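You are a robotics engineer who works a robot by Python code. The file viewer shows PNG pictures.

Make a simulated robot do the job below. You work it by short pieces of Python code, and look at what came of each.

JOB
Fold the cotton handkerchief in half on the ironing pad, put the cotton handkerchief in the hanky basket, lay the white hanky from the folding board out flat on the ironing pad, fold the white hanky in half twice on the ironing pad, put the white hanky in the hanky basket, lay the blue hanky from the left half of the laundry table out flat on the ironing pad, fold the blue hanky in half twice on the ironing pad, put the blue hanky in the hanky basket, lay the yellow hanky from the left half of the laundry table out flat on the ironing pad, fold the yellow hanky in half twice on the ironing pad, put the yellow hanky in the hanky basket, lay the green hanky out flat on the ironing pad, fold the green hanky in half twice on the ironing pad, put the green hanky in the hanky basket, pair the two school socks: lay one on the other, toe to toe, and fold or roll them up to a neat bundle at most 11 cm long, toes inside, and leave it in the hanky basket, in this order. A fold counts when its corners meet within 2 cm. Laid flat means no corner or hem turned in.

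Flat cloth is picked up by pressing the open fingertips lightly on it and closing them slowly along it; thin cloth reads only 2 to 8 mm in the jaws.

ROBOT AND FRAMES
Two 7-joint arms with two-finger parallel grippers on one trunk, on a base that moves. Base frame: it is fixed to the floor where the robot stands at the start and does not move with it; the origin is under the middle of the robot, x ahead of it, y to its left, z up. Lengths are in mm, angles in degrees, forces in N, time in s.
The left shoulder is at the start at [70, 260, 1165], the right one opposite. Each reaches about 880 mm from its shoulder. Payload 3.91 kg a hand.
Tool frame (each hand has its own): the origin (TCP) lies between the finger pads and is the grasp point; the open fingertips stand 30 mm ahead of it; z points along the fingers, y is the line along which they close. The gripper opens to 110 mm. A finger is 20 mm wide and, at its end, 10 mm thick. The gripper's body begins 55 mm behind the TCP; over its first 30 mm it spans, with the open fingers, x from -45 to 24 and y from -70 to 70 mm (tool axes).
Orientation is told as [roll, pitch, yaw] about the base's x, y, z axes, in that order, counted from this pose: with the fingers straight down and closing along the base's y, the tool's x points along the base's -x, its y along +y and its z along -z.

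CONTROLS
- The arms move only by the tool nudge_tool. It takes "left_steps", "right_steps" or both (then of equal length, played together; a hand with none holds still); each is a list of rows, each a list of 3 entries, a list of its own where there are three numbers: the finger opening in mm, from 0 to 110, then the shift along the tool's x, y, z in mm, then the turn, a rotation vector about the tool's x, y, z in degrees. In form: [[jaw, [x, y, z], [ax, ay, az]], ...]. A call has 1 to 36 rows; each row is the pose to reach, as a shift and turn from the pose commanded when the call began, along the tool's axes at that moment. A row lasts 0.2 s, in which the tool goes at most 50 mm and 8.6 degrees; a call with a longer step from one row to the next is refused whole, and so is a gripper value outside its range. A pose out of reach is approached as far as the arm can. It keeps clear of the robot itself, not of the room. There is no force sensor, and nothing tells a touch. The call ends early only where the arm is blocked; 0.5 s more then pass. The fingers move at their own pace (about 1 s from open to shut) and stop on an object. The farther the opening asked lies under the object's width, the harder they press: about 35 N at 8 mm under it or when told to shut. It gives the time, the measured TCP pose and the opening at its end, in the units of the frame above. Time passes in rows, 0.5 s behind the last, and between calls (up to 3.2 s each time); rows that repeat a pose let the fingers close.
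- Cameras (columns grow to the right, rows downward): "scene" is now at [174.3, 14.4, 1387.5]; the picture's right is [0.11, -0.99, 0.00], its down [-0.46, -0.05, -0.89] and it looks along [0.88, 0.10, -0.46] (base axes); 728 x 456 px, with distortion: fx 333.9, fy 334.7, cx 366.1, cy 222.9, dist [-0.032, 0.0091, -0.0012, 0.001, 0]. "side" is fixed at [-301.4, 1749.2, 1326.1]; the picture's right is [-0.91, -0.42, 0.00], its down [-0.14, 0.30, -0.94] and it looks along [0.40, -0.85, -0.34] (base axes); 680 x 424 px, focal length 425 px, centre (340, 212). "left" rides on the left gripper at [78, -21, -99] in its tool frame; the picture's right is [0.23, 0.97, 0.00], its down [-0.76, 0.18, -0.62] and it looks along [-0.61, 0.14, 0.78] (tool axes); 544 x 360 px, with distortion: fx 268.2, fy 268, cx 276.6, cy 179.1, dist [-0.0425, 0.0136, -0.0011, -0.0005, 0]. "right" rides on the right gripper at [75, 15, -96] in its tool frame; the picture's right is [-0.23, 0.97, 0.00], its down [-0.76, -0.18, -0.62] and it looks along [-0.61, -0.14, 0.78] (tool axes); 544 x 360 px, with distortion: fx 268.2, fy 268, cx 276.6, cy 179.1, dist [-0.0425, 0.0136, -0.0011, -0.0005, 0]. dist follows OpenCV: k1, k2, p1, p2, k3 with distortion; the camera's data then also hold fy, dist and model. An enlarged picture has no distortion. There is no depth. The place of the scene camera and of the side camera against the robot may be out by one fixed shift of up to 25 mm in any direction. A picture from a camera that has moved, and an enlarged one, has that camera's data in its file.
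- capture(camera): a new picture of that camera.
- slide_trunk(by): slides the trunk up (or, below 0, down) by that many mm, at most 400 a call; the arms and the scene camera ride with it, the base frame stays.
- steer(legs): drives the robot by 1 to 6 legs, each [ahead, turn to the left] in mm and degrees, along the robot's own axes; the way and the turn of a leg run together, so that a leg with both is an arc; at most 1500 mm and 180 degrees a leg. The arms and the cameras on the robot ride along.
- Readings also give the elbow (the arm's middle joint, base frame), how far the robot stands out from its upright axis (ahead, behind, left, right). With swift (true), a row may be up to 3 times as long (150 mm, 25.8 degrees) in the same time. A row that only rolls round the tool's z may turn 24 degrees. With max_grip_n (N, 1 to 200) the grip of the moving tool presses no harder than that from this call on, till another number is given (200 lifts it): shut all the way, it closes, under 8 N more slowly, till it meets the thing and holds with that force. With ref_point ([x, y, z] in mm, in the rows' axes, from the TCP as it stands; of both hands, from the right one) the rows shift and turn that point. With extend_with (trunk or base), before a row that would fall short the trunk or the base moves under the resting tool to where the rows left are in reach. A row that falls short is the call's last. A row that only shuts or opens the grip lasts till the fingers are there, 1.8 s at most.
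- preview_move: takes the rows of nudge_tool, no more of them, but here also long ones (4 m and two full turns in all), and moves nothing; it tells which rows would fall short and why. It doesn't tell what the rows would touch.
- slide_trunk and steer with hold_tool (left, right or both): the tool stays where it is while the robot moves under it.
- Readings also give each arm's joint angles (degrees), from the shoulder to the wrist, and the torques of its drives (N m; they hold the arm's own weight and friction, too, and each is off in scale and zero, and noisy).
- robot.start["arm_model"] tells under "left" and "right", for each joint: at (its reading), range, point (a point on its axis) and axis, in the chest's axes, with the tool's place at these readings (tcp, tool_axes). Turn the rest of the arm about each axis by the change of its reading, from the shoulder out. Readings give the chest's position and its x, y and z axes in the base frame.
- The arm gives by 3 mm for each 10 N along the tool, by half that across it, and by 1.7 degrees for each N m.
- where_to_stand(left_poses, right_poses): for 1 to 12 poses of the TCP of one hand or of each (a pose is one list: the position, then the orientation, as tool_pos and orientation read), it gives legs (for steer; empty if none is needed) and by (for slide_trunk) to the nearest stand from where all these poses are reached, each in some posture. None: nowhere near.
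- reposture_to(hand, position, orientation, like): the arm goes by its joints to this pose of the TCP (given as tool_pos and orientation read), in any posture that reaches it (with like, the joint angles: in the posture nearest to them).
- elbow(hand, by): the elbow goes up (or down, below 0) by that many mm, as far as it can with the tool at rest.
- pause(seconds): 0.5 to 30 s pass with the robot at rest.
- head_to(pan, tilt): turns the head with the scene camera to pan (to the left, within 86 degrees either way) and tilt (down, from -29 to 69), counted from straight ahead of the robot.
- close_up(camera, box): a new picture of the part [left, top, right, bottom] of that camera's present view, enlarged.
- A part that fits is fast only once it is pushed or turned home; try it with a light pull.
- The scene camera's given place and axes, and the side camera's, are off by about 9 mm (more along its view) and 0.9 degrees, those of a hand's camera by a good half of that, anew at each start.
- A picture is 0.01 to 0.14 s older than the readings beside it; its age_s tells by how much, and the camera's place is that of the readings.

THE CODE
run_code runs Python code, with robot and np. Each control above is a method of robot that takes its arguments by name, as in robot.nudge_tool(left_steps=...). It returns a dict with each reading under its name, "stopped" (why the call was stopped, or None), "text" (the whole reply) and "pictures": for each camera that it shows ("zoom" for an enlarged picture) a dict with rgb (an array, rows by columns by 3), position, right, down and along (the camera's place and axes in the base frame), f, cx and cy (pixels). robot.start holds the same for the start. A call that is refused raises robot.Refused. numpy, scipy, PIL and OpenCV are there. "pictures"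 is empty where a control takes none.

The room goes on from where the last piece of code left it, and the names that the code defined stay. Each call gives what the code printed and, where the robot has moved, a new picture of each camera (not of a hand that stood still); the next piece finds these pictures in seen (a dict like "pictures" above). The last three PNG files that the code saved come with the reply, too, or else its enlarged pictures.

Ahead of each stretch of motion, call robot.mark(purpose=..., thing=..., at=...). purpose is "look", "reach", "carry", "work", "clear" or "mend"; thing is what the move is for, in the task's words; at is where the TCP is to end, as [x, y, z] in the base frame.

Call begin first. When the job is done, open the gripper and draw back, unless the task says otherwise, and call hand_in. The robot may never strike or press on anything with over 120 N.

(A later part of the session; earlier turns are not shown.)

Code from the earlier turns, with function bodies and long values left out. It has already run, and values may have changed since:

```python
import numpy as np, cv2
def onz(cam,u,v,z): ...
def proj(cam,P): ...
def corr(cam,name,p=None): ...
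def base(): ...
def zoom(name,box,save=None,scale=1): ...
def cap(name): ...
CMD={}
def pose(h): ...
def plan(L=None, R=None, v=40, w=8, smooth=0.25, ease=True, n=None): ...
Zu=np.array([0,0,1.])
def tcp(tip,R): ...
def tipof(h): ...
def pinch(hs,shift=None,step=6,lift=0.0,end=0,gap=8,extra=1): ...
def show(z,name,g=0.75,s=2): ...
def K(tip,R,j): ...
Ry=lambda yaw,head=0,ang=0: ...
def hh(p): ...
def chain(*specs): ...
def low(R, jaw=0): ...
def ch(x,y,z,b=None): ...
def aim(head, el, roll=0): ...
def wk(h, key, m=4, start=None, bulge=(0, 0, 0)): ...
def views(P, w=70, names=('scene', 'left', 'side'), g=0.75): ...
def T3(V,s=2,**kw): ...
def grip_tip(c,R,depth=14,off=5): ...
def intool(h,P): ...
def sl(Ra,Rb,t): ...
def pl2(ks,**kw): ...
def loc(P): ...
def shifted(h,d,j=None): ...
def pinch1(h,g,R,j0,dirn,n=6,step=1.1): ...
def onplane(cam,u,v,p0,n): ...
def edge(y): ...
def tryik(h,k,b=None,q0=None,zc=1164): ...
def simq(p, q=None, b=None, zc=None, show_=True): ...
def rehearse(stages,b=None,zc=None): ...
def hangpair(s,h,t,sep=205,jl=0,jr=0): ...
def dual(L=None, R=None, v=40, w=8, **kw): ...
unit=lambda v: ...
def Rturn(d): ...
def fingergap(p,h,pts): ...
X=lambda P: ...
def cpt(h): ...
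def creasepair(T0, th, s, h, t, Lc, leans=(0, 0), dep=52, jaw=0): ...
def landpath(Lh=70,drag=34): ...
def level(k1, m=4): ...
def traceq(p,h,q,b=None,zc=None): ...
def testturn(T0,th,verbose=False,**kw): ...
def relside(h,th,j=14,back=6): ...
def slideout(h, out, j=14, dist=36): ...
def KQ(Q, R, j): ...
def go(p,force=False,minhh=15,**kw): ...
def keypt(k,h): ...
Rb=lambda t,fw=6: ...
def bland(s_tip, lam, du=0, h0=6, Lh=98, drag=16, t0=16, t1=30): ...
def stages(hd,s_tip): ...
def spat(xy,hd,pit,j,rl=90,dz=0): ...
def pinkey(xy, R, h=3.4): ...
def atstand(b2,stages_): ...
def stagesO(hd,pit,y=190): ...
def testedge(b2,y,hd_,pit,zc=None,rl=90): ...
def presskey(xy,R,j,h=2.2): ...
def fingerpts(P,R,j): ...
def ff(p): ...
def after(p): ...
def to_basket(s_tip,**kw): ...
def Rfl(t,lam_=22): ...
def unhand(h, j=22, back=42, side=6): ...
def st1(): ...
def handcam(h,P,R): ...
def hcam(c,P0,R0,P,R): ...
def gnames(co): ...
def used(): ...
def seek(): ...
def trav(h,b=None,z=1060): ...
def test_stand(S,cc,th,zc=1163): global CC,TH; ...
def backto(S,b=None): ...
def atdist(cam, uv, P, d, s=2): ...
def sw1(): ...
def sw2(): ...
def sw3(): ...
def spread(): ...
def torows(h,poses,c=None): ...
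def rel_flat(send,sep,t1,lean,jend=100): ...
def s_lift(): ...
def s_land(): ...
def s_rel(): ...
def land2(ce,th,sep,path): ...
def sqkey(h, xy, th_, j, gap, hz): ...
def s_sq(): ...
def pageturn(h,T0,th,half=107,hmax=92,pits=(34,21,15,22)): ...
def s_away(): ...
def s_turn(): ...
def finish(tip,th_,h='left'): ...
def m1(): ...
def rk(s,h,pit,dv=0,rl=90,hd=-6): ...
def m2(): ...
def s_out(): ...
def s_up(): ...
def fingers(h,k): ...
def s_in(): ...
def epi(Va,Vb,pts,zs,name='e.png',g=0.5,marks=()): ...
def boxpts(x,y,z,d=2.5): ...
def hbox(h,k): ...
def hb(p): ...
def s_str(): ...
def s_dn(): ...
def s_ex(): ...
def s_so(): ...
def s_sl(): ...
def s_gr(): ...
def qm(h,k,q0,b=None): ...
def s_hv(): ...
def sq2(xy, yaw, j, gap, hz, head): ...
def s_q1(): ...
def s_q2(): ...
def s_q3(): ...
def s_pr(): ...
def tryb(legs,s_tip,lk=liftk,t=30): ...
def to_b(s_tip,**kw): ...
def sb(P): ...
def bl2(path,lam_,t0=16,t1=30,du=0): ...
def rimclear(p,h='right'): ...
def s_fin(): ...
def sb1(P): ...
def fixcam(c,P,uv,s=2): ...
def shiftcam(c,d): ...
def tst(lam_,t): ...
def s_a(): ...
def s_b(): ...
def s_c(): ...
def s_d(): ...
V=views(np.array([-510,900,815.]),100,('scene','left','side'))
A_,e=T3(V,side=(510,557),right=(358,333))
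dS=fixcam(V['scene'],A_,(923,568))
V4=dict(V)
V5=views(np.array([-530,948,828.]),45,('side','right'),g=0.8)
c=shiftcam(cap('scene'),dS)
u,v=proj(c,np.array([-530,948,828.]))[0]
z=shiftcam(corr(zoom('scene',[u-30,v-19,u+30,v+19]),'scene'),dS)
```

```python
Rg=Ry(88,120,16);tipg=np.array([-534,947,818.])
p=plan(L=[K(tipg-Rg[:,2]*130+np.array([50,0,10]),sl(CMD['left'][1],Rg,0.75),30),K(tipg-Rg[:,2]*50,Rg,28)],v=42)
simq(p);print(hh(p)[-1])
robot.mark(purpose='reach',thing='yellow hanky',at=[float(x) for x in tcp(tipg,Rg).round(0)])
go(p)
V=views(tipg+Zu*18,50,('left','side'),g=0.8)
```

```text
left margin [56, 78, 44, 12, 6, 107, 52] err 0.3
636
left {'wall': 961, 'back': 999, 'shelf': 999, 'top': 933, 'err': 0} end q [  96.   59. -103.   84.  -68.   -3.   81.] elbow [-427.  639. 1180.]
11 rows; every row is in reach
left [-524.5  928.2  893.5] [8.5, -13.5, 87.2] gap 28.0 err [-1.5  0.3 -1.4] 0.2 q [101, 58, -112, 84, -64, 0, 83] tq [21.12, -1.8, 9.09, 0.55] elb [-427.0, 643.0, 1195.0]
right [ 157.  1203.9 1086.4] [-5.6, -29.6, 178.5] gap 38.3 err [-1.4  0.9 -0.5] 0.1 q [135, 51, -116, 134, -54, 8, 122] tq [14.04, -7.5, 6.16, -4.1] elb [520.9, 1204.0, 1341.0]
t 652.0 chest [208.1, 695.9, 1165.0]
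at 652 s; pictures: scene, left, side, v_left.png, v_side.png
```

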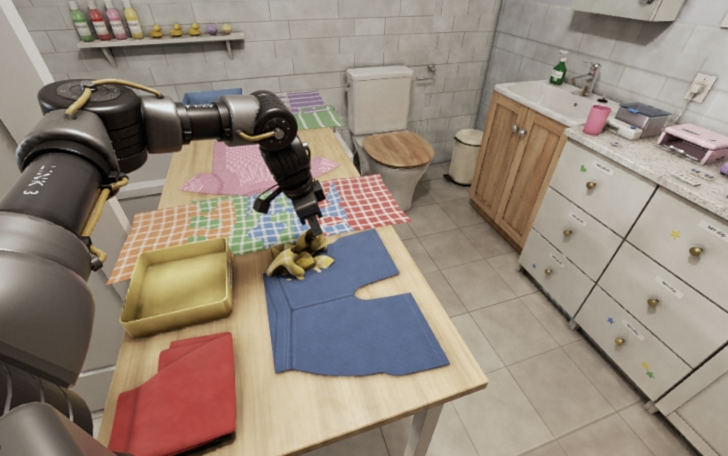

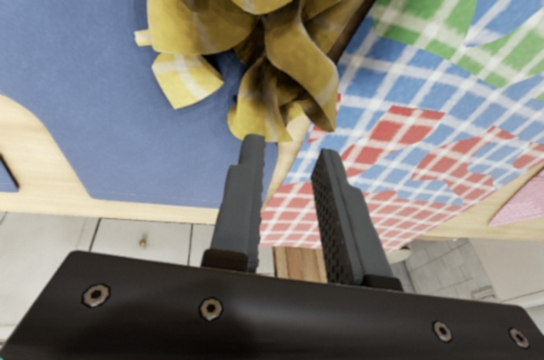

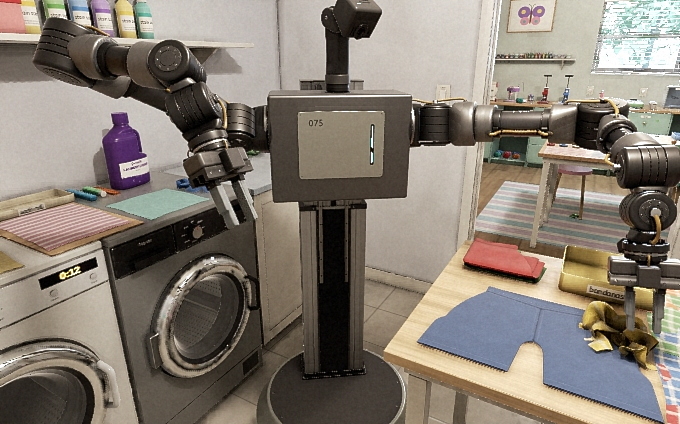

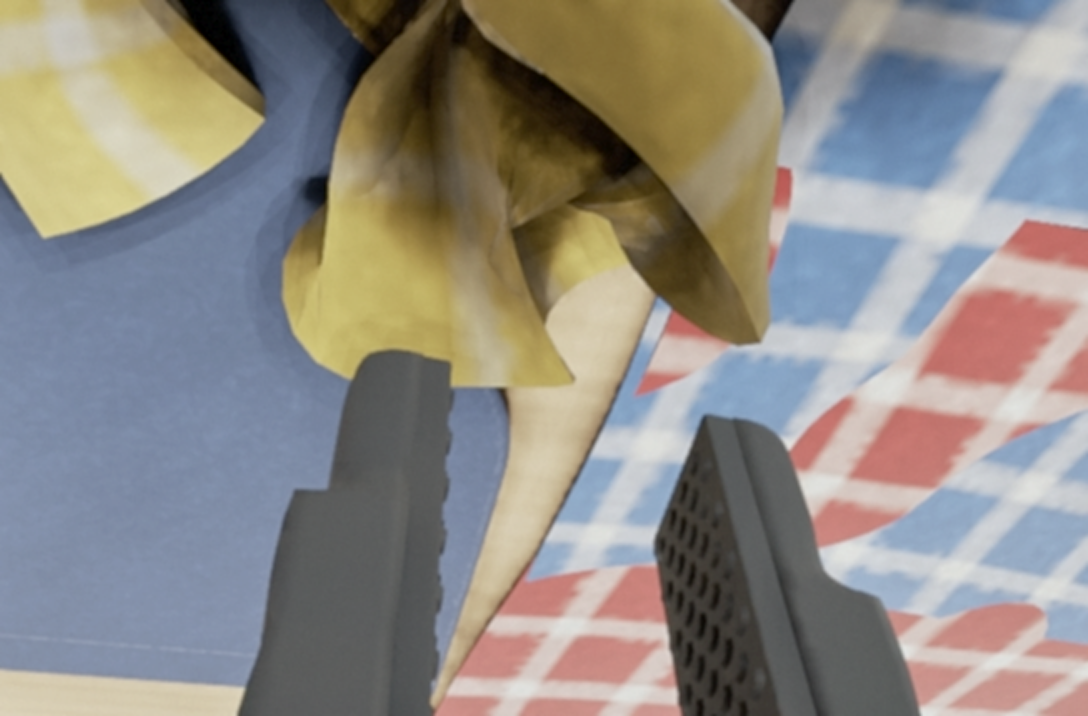

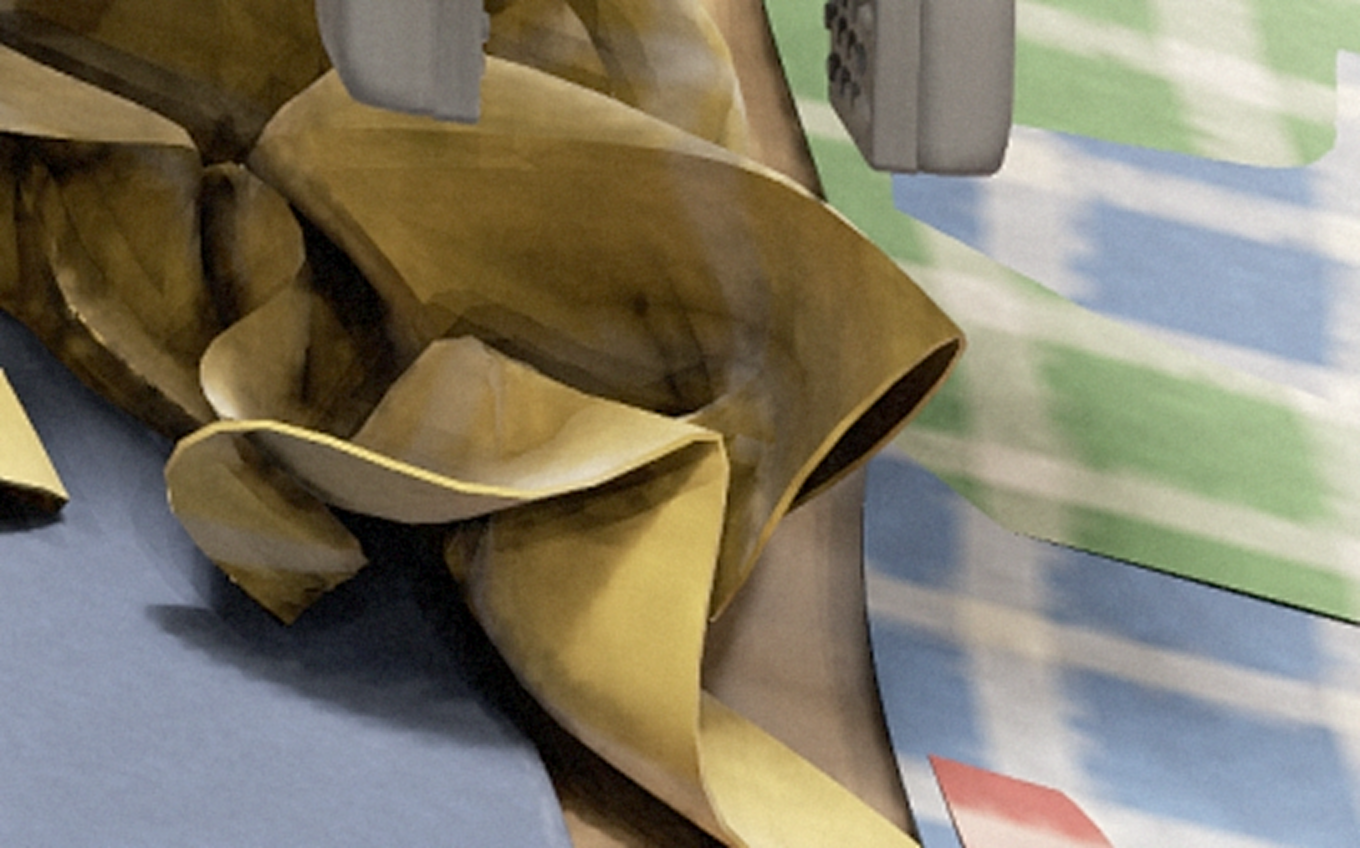

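```python
Pn,Rn=pose('left')
tp=np.array([Pn+Rn@np.array([-10,sy*14,30.]) for sy in(-1,1)]);print(tp.round(1),(proj(V['side'],tp)*2).round(0).tolist())
ds=(fixcam(V['side'],tp[0],(480,122))+fixcam(V['side'],tp[1],(872,168)))/2;print(ds.round(1))
Vs=dict(V);Vs['side']=shiftcam(V['side'],ds)
for nm,a,b in[('peak',(573,381),(722,438)),('peak2',(760,341),(963,340)),('A hem',(265,118),(68,500)),('stripe end',(495,386),(590,480)),('ridge low',(510,228),(520,365))]:
    q,e=T3(Vs,left=a,side=b);print(nm,q,e,intool('left',q))
```

```text
[[-514.3  944.9  865. ]
 [-542.   945.2  869. ]] [[504.0, 95.0], [877.0, 137.0]]
[-0.8 -1.2  2.6]
peak [-537.4  946.9  839.1] [0.3, 0.3] [-4.8  5.2 58.5]
peak2 [-557.4  930.8  845.3] [0.3, 0.3] [10.3 25.7 51.5]
A hem [-493.4  933.   807.9] [0.7, 0.7] [ 13.8 -43.   79.2]
stripe end [-527.5  952.8  835.3] [0.7, 0.7] [-10.2  -5.1  62.2]
ridge low [-525.6  928.8  831.1] [0.1, 0.1] [14.  -7.9 60.3]
at 652 s; pictures: none, as the robot has not moved
```

```python
Rg=CMD['left'][1];Pg=CMD['left'][0]+Rn@np.array([-3,2,47.])
p=chain(lambda:plan(L=[(CMD['left'][0]+Rn@np.array([-3,2,22.]),Rg,20),(Pg,Rg,20)],v=20),lambda:{'left':[(Pg,Rg,20),(Pg,Rg,0)]})
go(p)
V=views(tipof('left')+Zu*5,50,('left','side'),g=0.8)
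```

```text
left {'wall': 999, 'back': 999, 'shelf': 999, 'top': 933, 'err': 0} end q [  95.   55. -113.   79.  -58.    0.   81.] elbow [-426.  664. 1174.]
6 rows; every row is in reach
left [-532.3  942.8  849.3] [8.5, -13.5, 87.1] gap 0.0 err [-1.1  0.8 -1.4] 0.2 q [94, 55, -112, 78, -58, 0, 81] tq [21.51, -1.05, 8.15, -0.14] elb [-426.0, 665.0, 1172.0]
right [ 157.1 1204.  1086.3] [-5.6, -29.6, 178.5] gap 38.3 err [-1.3  1.  -0.6] 0.1 q [135, 51, -116, 134, -54, 8, 122] tq [14.05, -7.39, 6.1, -4.05] elb [520.9, 1204.0, 1341.0]
t 658.4 chest [208.2, 696.1, 1165.0]
at 658 s; pictures: scene, left, side, v_left.png, v_side.png
```

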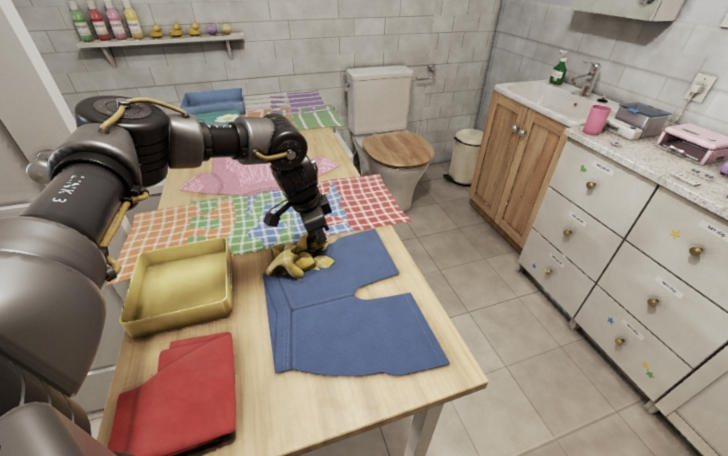

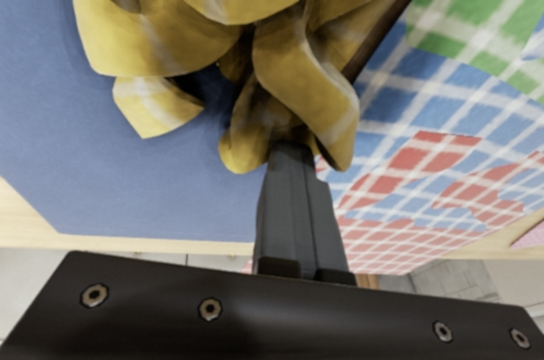

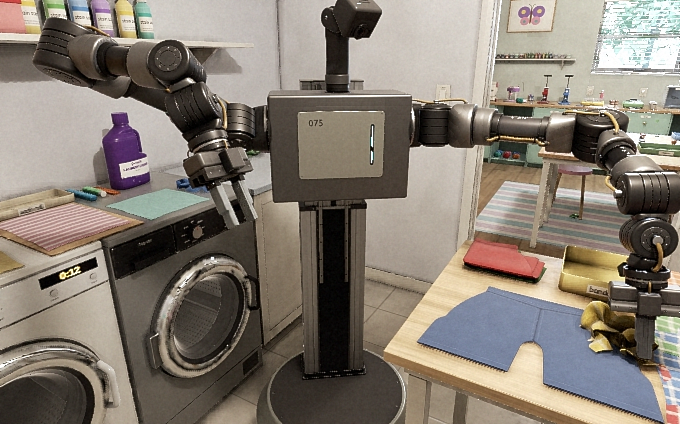

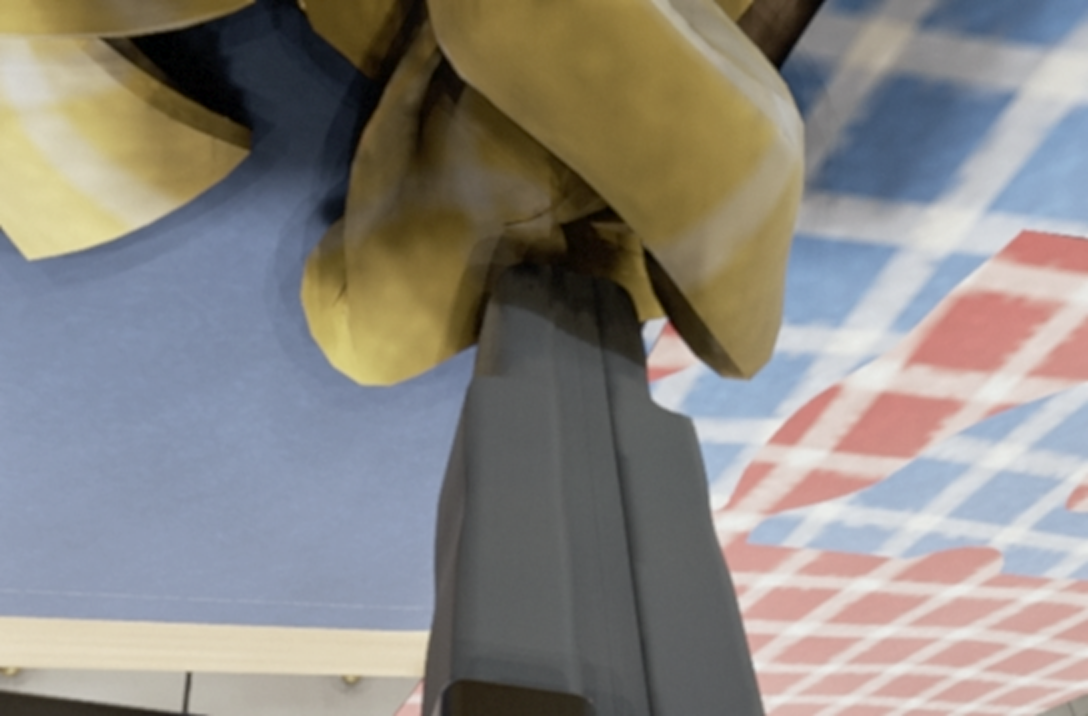

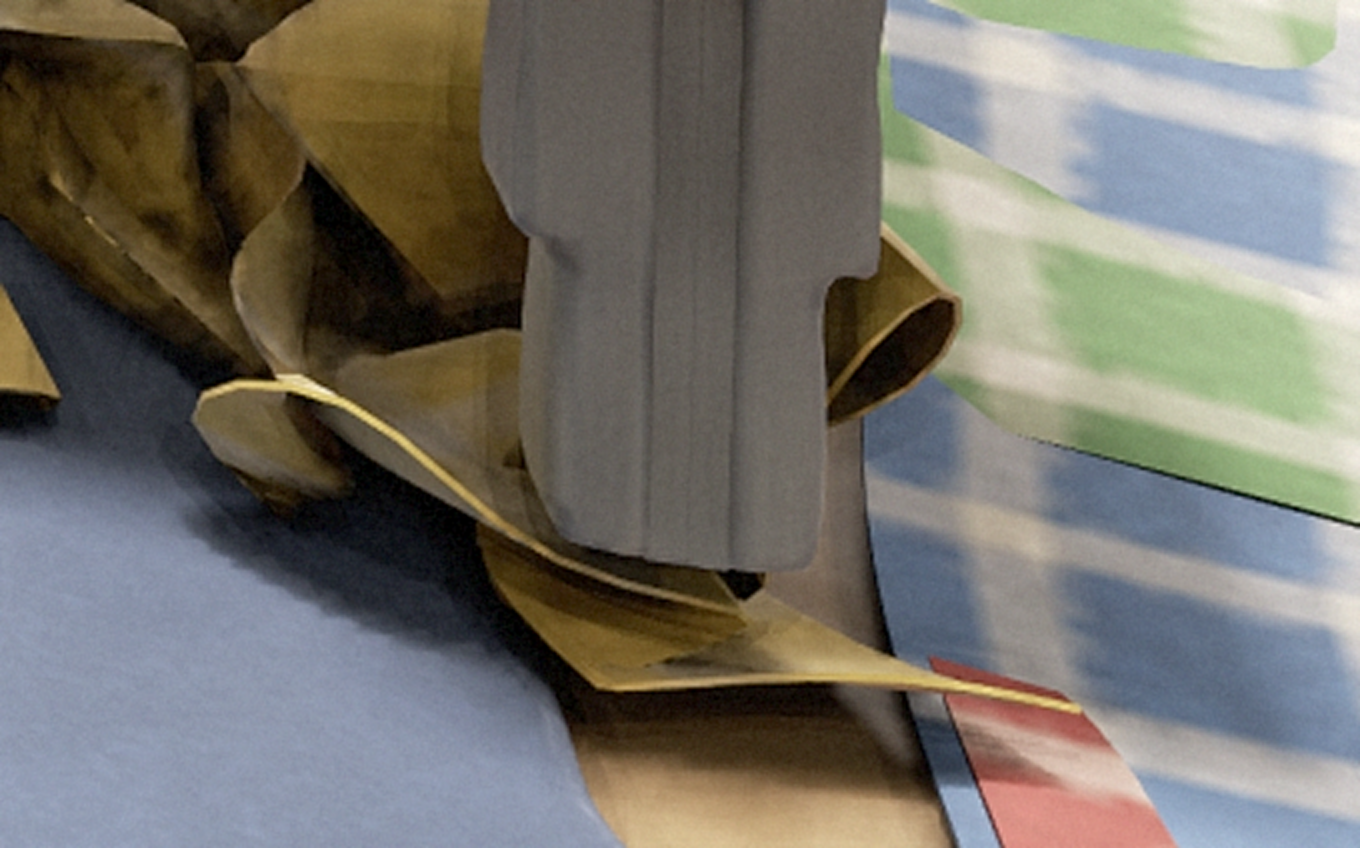

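```python
Rg2=Ry(88,88,14);tipg=np.array([-519,943,796.5+2.6+low(Rg2,34)]);print(tipg)
robot.mark(purpose='mend',thing='yellow hanky',at=[float(x) for x in tcp(tipg,Rg2).round(0)])
p=chain(lambda:{'left':[shifted('left',(3,0,6),16),K(tipof('left')+np.array([10,-3,8]),sl(CMD['left'][1],Rg2,0.6),34)]},lambda:plan(L=[K(tipg+Zu*18,Rg2,34),K(tipg,Rg2,34)],v=10),lambda:pinch(['left'],step=7))
go(p)
V=views(tipof('left')+Zu*10,50,('left','side'),g=0.8)
```

```text
[-519.          943.          801.51921896]
left {'wall': 999, 'back': 999, 'shelf': 999, 'top': 931, 'err': 0} end q [  92.   55. -111.   74.  -57.    9.   78.] elbow [-426.  667. 1161.]
13 rows; every row is in reach
left [-520.1  937.5  833.9] [0.1, -14.3, 87.8] gap 2.5 err [-0.8  1.8  3.3] 0.4 q [91, 55, -110, 74, -58, 9, 77] tq [16.46, 0.66, 5.84, 0.73] elb [-426.0, 667.0, 1160.0]
right [ 157.9 1203.7 1086.5] [-5.6, -29.6, 178.5] gap 38.3 err [-0.5  0.7 -0.4] 0.1 q [135, 51, -116, 134, -54, 8, 122] tq [14.23, -7.19, 5.92, -4.1] elb [520.9, 1204.0, 1341.0]
t 663.0 chest [209.0, 695.8, 1165.0]
at 663 s; pictures: scene, left, side, v_left.png, v_side.png
```

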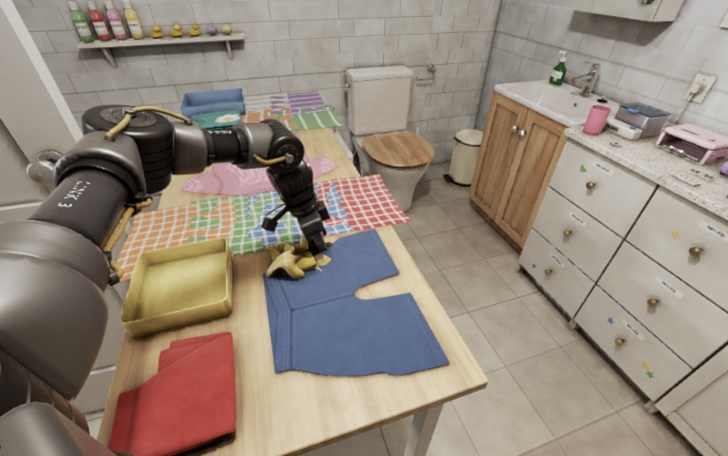

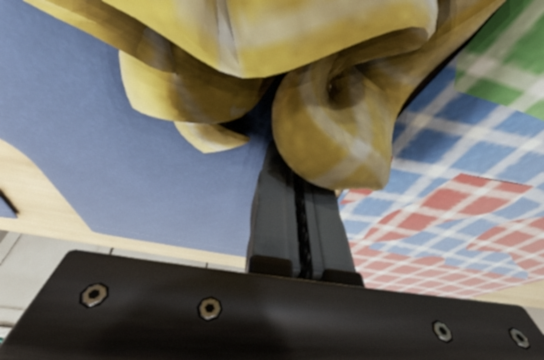

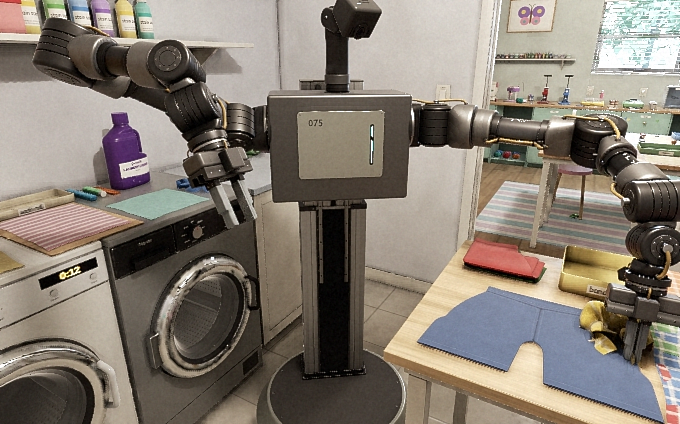

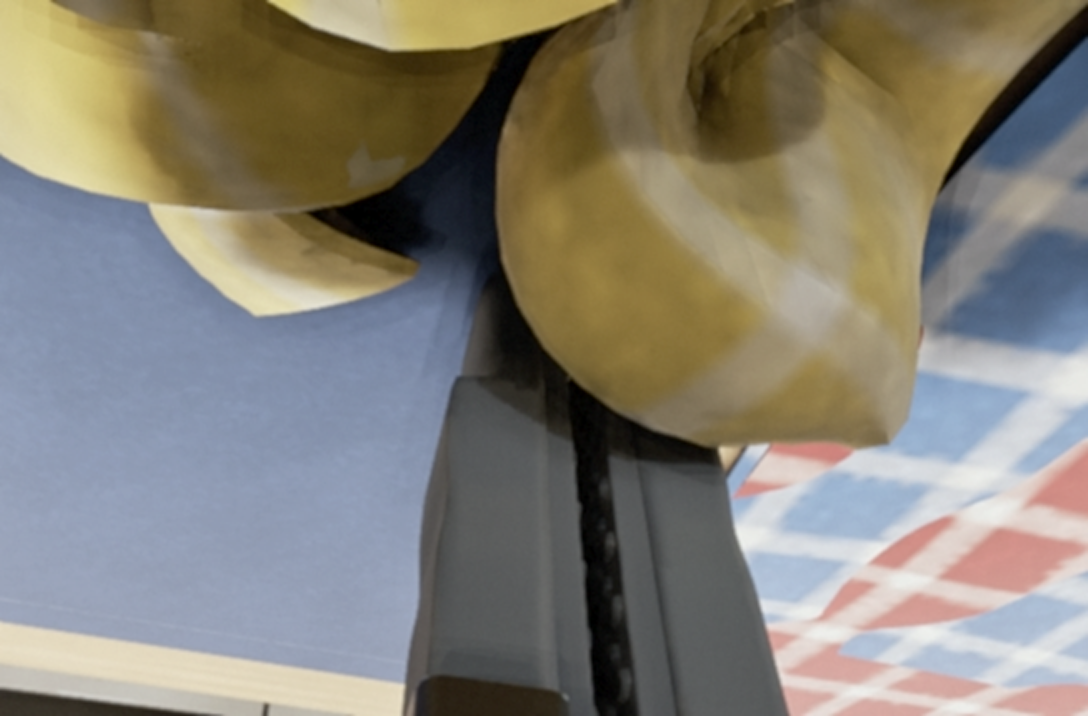

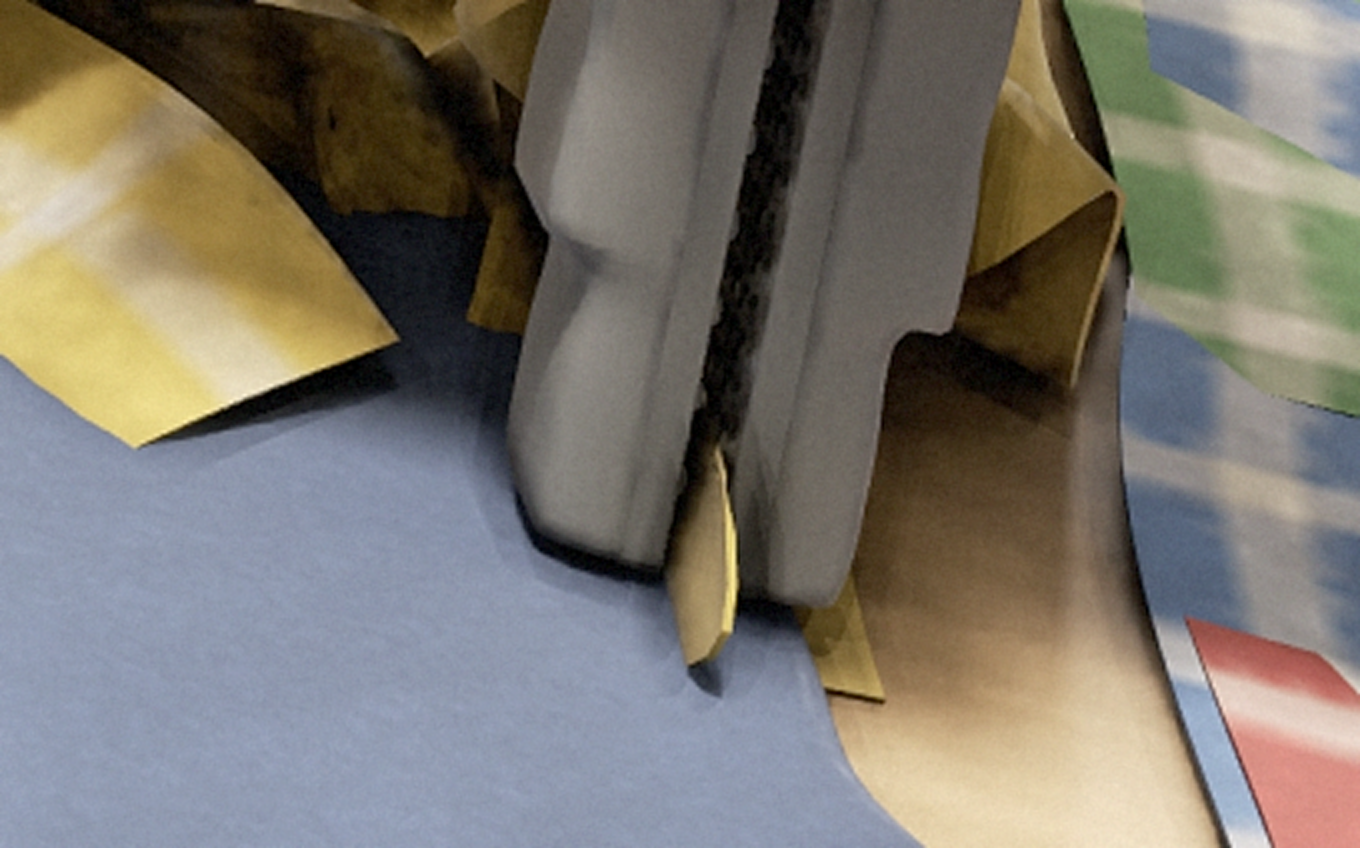

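```python
b_=base()
kh=K(ch(585,95,1275),Ry(b_[2]-85,b_[2]-40,36),0)
robot.mark(purpose='carry',thing='yellow hanky',at=[float(x) for x in kh[0].round(0)])
p=plan(L=[K((-515,943,900),Rg2,0),K((-440,975,1090),sl(Rg2,kh[1],0.35),0),kh],v=44);simq(p)
go(p)
V=views(tipof('left')-Zu*140,190,('side','right'))
```

```text
left margin [37, 47, 37, 47, 2, 93, 88] err 0.2
left {'wall': 999, 'back': 999, 'shelf': 999, 'top': 921, 'err': 0} end q [133.  24. -89.  87. -76.  22.  79.] elbow [-295.  771. 1409.]
16 rows; every row is in reach
left [-185.3 1124.9 1298.9] [27.1, -24.6, 31.0] gap 2.5 err [-0.9  1.1 -0.4] 0.1 q [139, 24, -101, 89, -66, 27, 83] tq [18.93, -0.16, 7.17, -4.13] elb [-284.0, 753.0, 1431.0]
right [ 157.1 1204.  1086.3] [-5.6, -29.6, 178.5] gap 38.3 err [-1.3  1.  -0.6] 0.1 q [135, 50, -116, 134, -54, 8, 122] tq [14.35, -6.78, 6.23, -4.25] elb [520.9, 1204.0, 1341.0]
t 666.7 chest [208.2, 696.1, 1165.1]
at 669 s; pictures: scene, left, side, v_side.png, v_right.png
```

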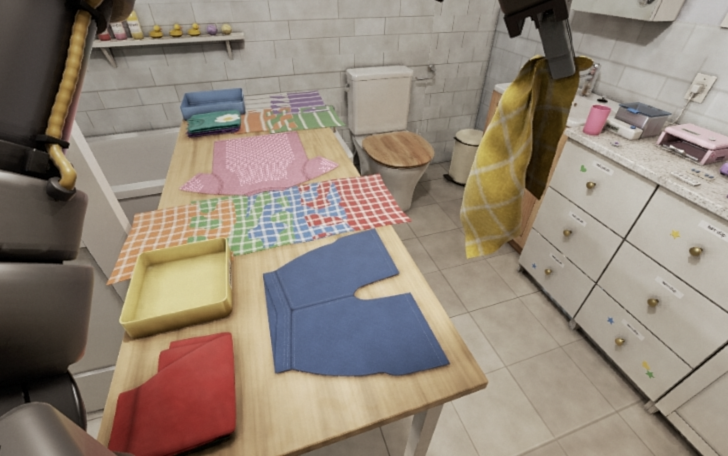

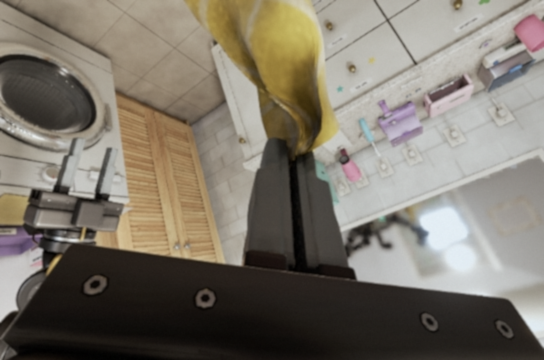

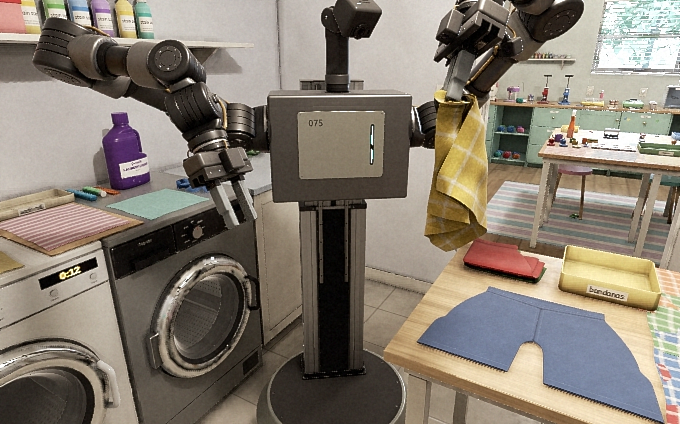

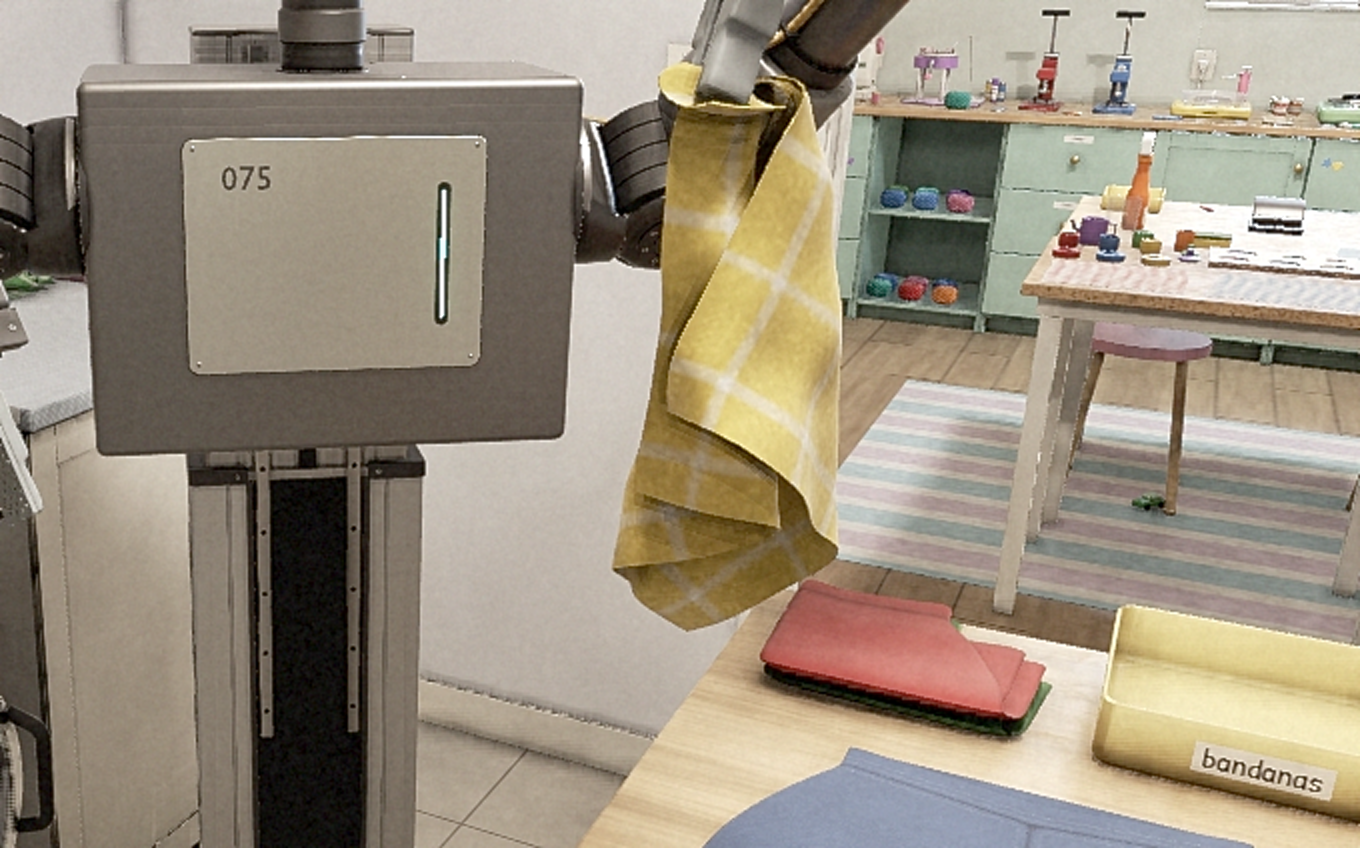

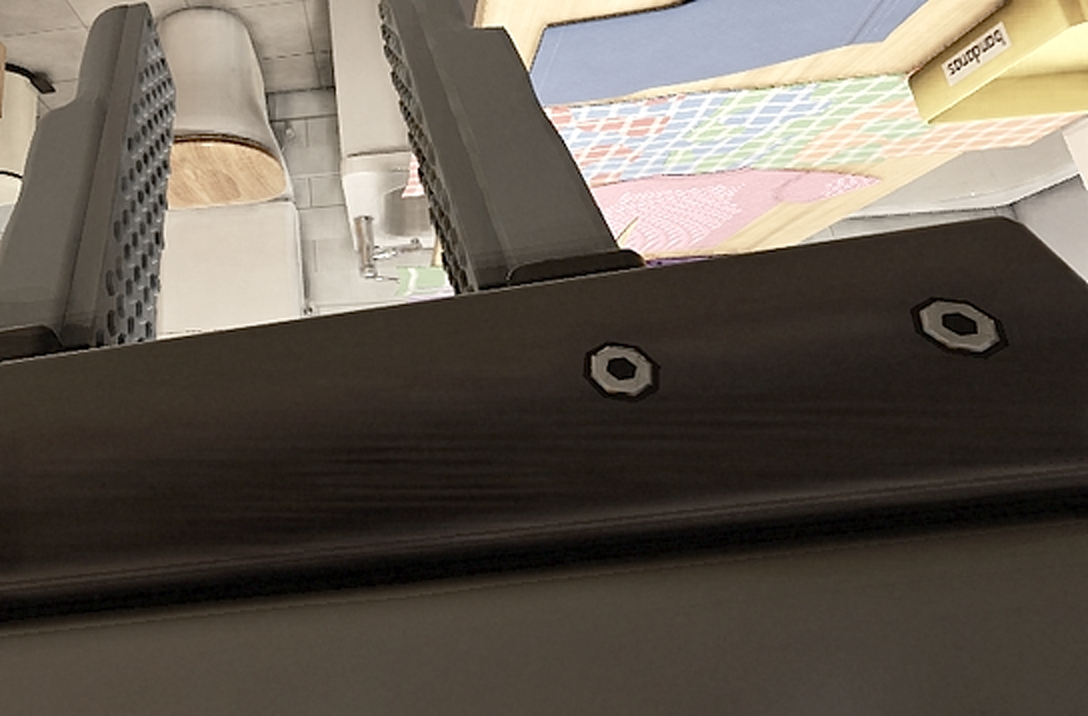

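```python
def viewsS(P,w,names,g=0.75,sh=None):
    out={}
    for n_ in names:
        d_=np.zeros(3) if sh is None else sh.get(n_,np.zeros(3))
        out[n_]=shiftcam(views(np.array(P,float)-d_,w,(n_,),g)[n_],d_)
    return out
SH={'scene':dS,'side':ds}
V=viewsS(tipof('left')-Zu*135,150,('scene','side'),0.75,SH)
Vt=viewsS(tipof('left')-Zu*15,45,('left',),0.7,SH)
Pn,Rn=pose('left');tp=np.array([Pn+Rn@np.array([sx*10,sy*1.2,30.]) for sx in(-1,1) for sy in(-1,1)])
print(tp.round(1),{k:(proj(V[k],tp)*2).round(0).tolist() for k in V})
```

```text
[[-174.3 1146.2 1278.3]
 [-175.8 1147.8 1279.3]
 [-189.9 1136.9 1270. ]
 [-191.3 1138.5 1271. ]] {'scene': [[932.0, -28.0], [933.0, -34.0], [839.0, -3.0], [841.0, -10.0]], 'side': [[688.0, 13.0], [692.0, 10.0], [741.0, 39.0], [745.0, 37.0]]}
at 669 s; pictures: v_scene.png, v_side.png, v_left.png
```

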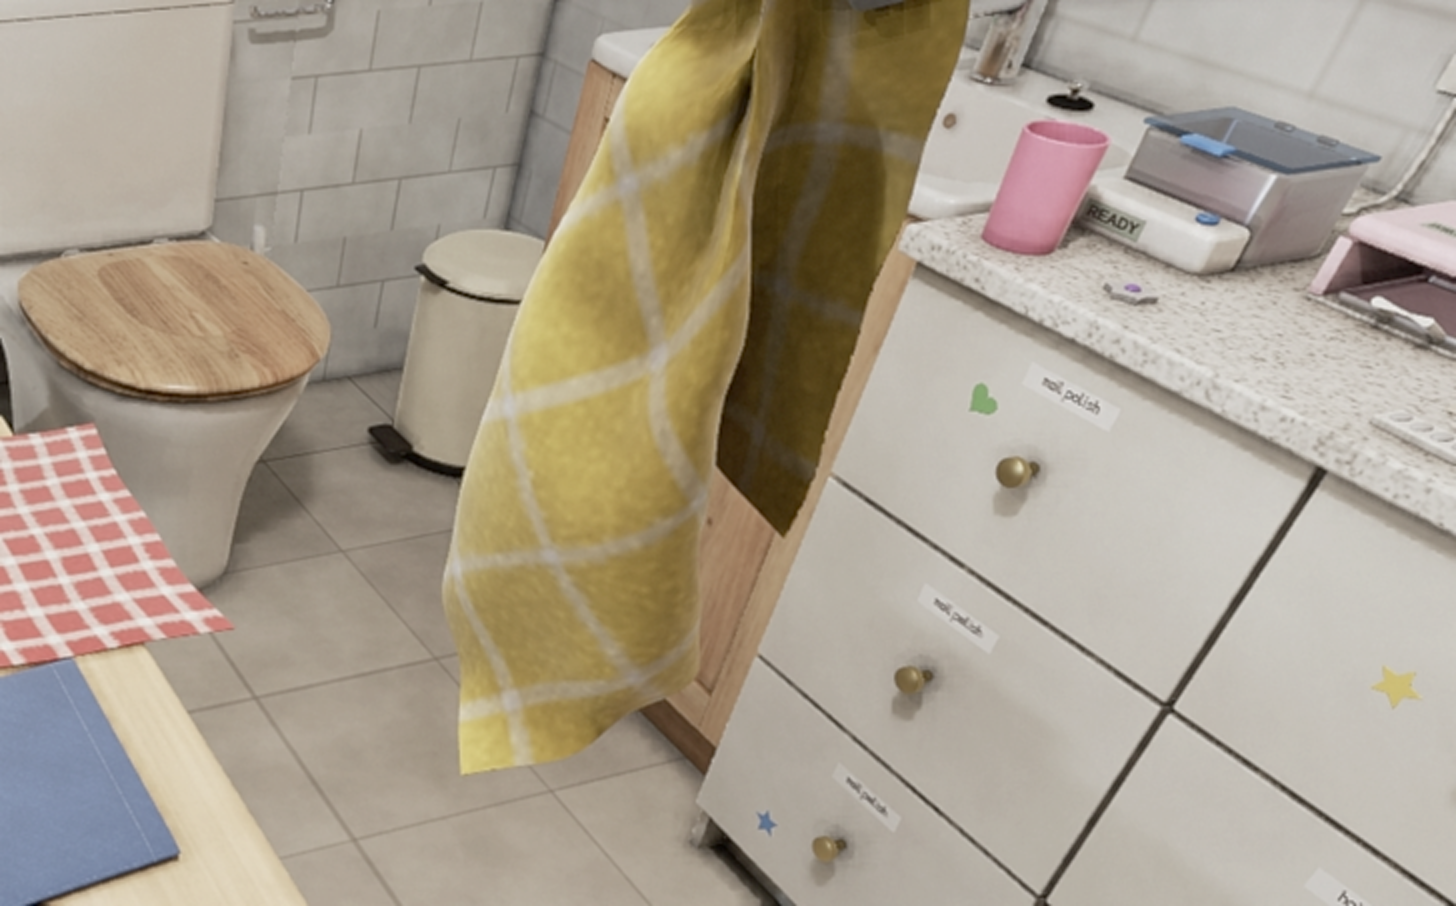

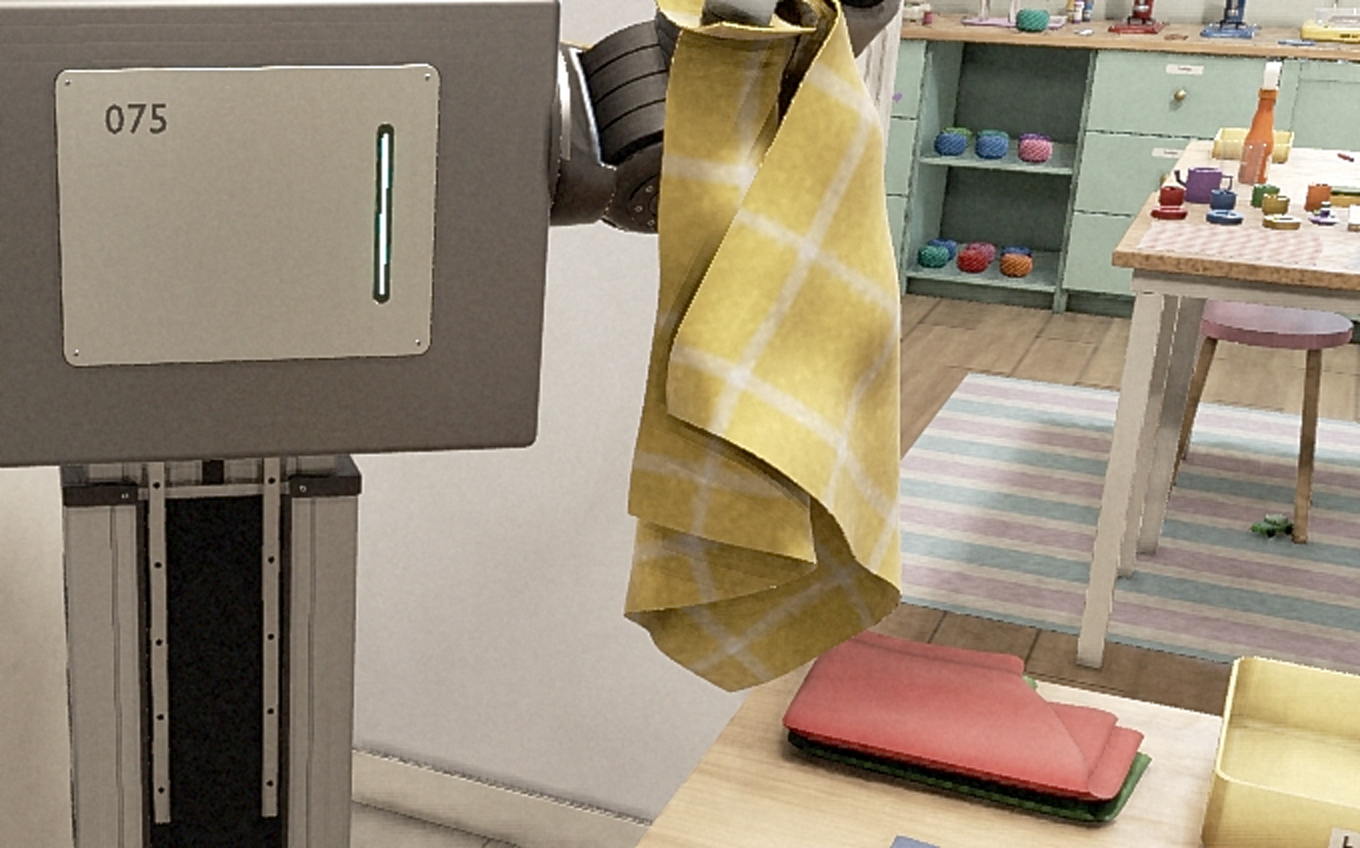

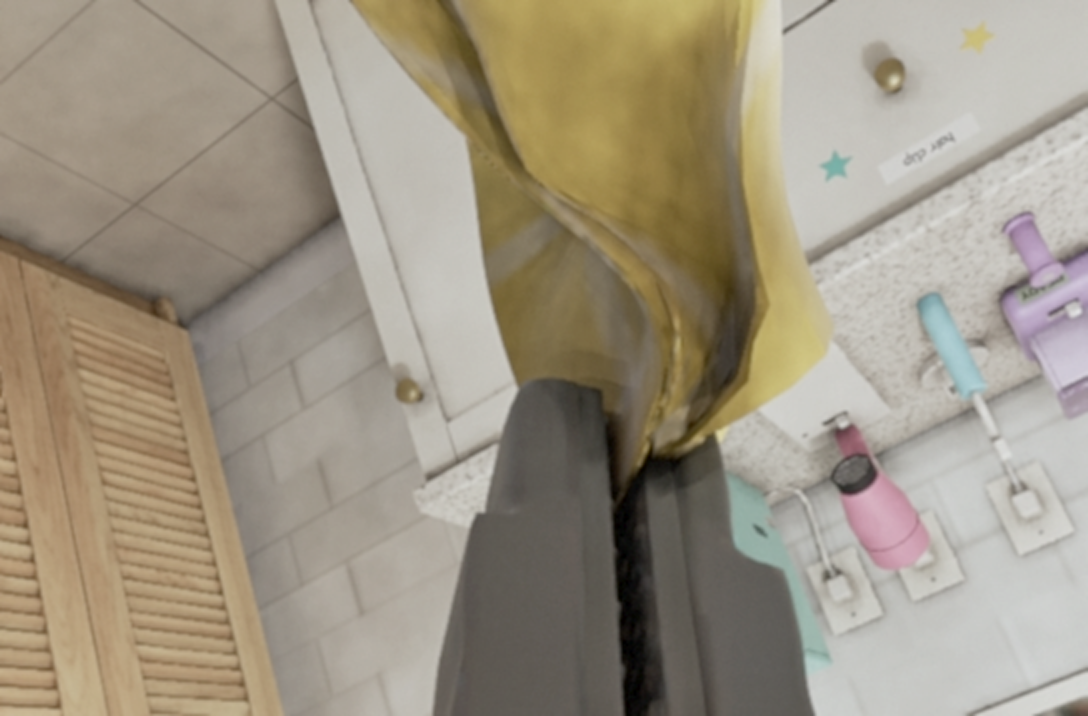

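```python
E_,e=T3(V,scene=(783,537),side=(630,513));print('E',E_,e)
for nm,a,b in[('hem stripe',(812,472),(636,462)),('cross',(757,432),(708,478)),('hem stripe3',(915,152),(662,165)),('D',(463,773),(730,692)),('bottom stripe',(752,500),(700,533))]:
    q,e=T3(V,scene=a,side=b);print(nm,q,e,(q-E_).round(0))
print(base())
```

```text
E [-170.1 1164.9 1113.3] [1.5, 1.5]
hem stripe [-172.7 1170.8 1133.9] [1.0, 1.0] [-3.  6. 21.]
cross [-198.  1174.7 1133.2] [0.5, 0.5] [-28.  10.  20.]
hem stripe3 [-173.5 1164.2 1232.5] [0.1, 0.1] [ -3.  -1. 119.]
D [-196.8 1085.6 1017.3] [1.2, 1.2] [-27. -79. -96.]
bottom stripe [-194.3 1174.7 1112.2] [3.5, 3.5] [-24.  10.  -1.]
[208.2        696.1        122.04668271]
at 669 s; pictures: none, as the robot has not moved
```

```python
Rr=aim(176,-4,180);tg_=grip_tip(E_,Rr,15,6)
robot.mark(purpose='reach',thing='yellow hanky: a corner',at=[float(x) for x in tcp(tg_,Rr).round(0)])
p=plan(R=wk('right',K(tg_-Rr[:,2]*48,Rr,26)),v=42)
simq(p);print(hh(p))
go(p)
V=viewsS(E_+np.array([-5,0,10]),45,('scene','side','right'),0.7,SH)
```

```text
right margin [37, 55, 32, 10, 34, 82, 48] err 0.1
[315, 290, 267, 240, 216, 194, 169, 151, 144]
right {'wall': 999, 'back': 754, 'shelf': 539, 'top': 423, 'err': 0} end q [  93.   32. -101.  120.    6.  -33.   90.] elbow [ 363. 1272. 1179.]
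9 rows; every row is in reach
left [-186.  1124.9 1298.3] [27.1, -24.6, 31.1] gap 2.5 err [-1.6  1.1 -1. ] 0.1 q [139, 24, -101, 89, -66, 26, 83] tq [20.36, -1.61, 6.29, -3.88] elb [-286.0, 753.0, 1431.0]
right [-109.7 1161.3 1122.2] [1.4, -85.7, 174.6] gap 26.3 err [-1.9  0.8 -1.5] 0.3 q [93, 32, -101, 120, 6, -33, 90] tq [20.62, -0.7, 8.66, -0.55] elb [361.0, 1272.0, 1180.0]
t 671.6 chest [207.9, 696.2, 1166.9]
at 672 s; pictures: scene, right, side, v_scene.png, v_side.png, v_right.png
```

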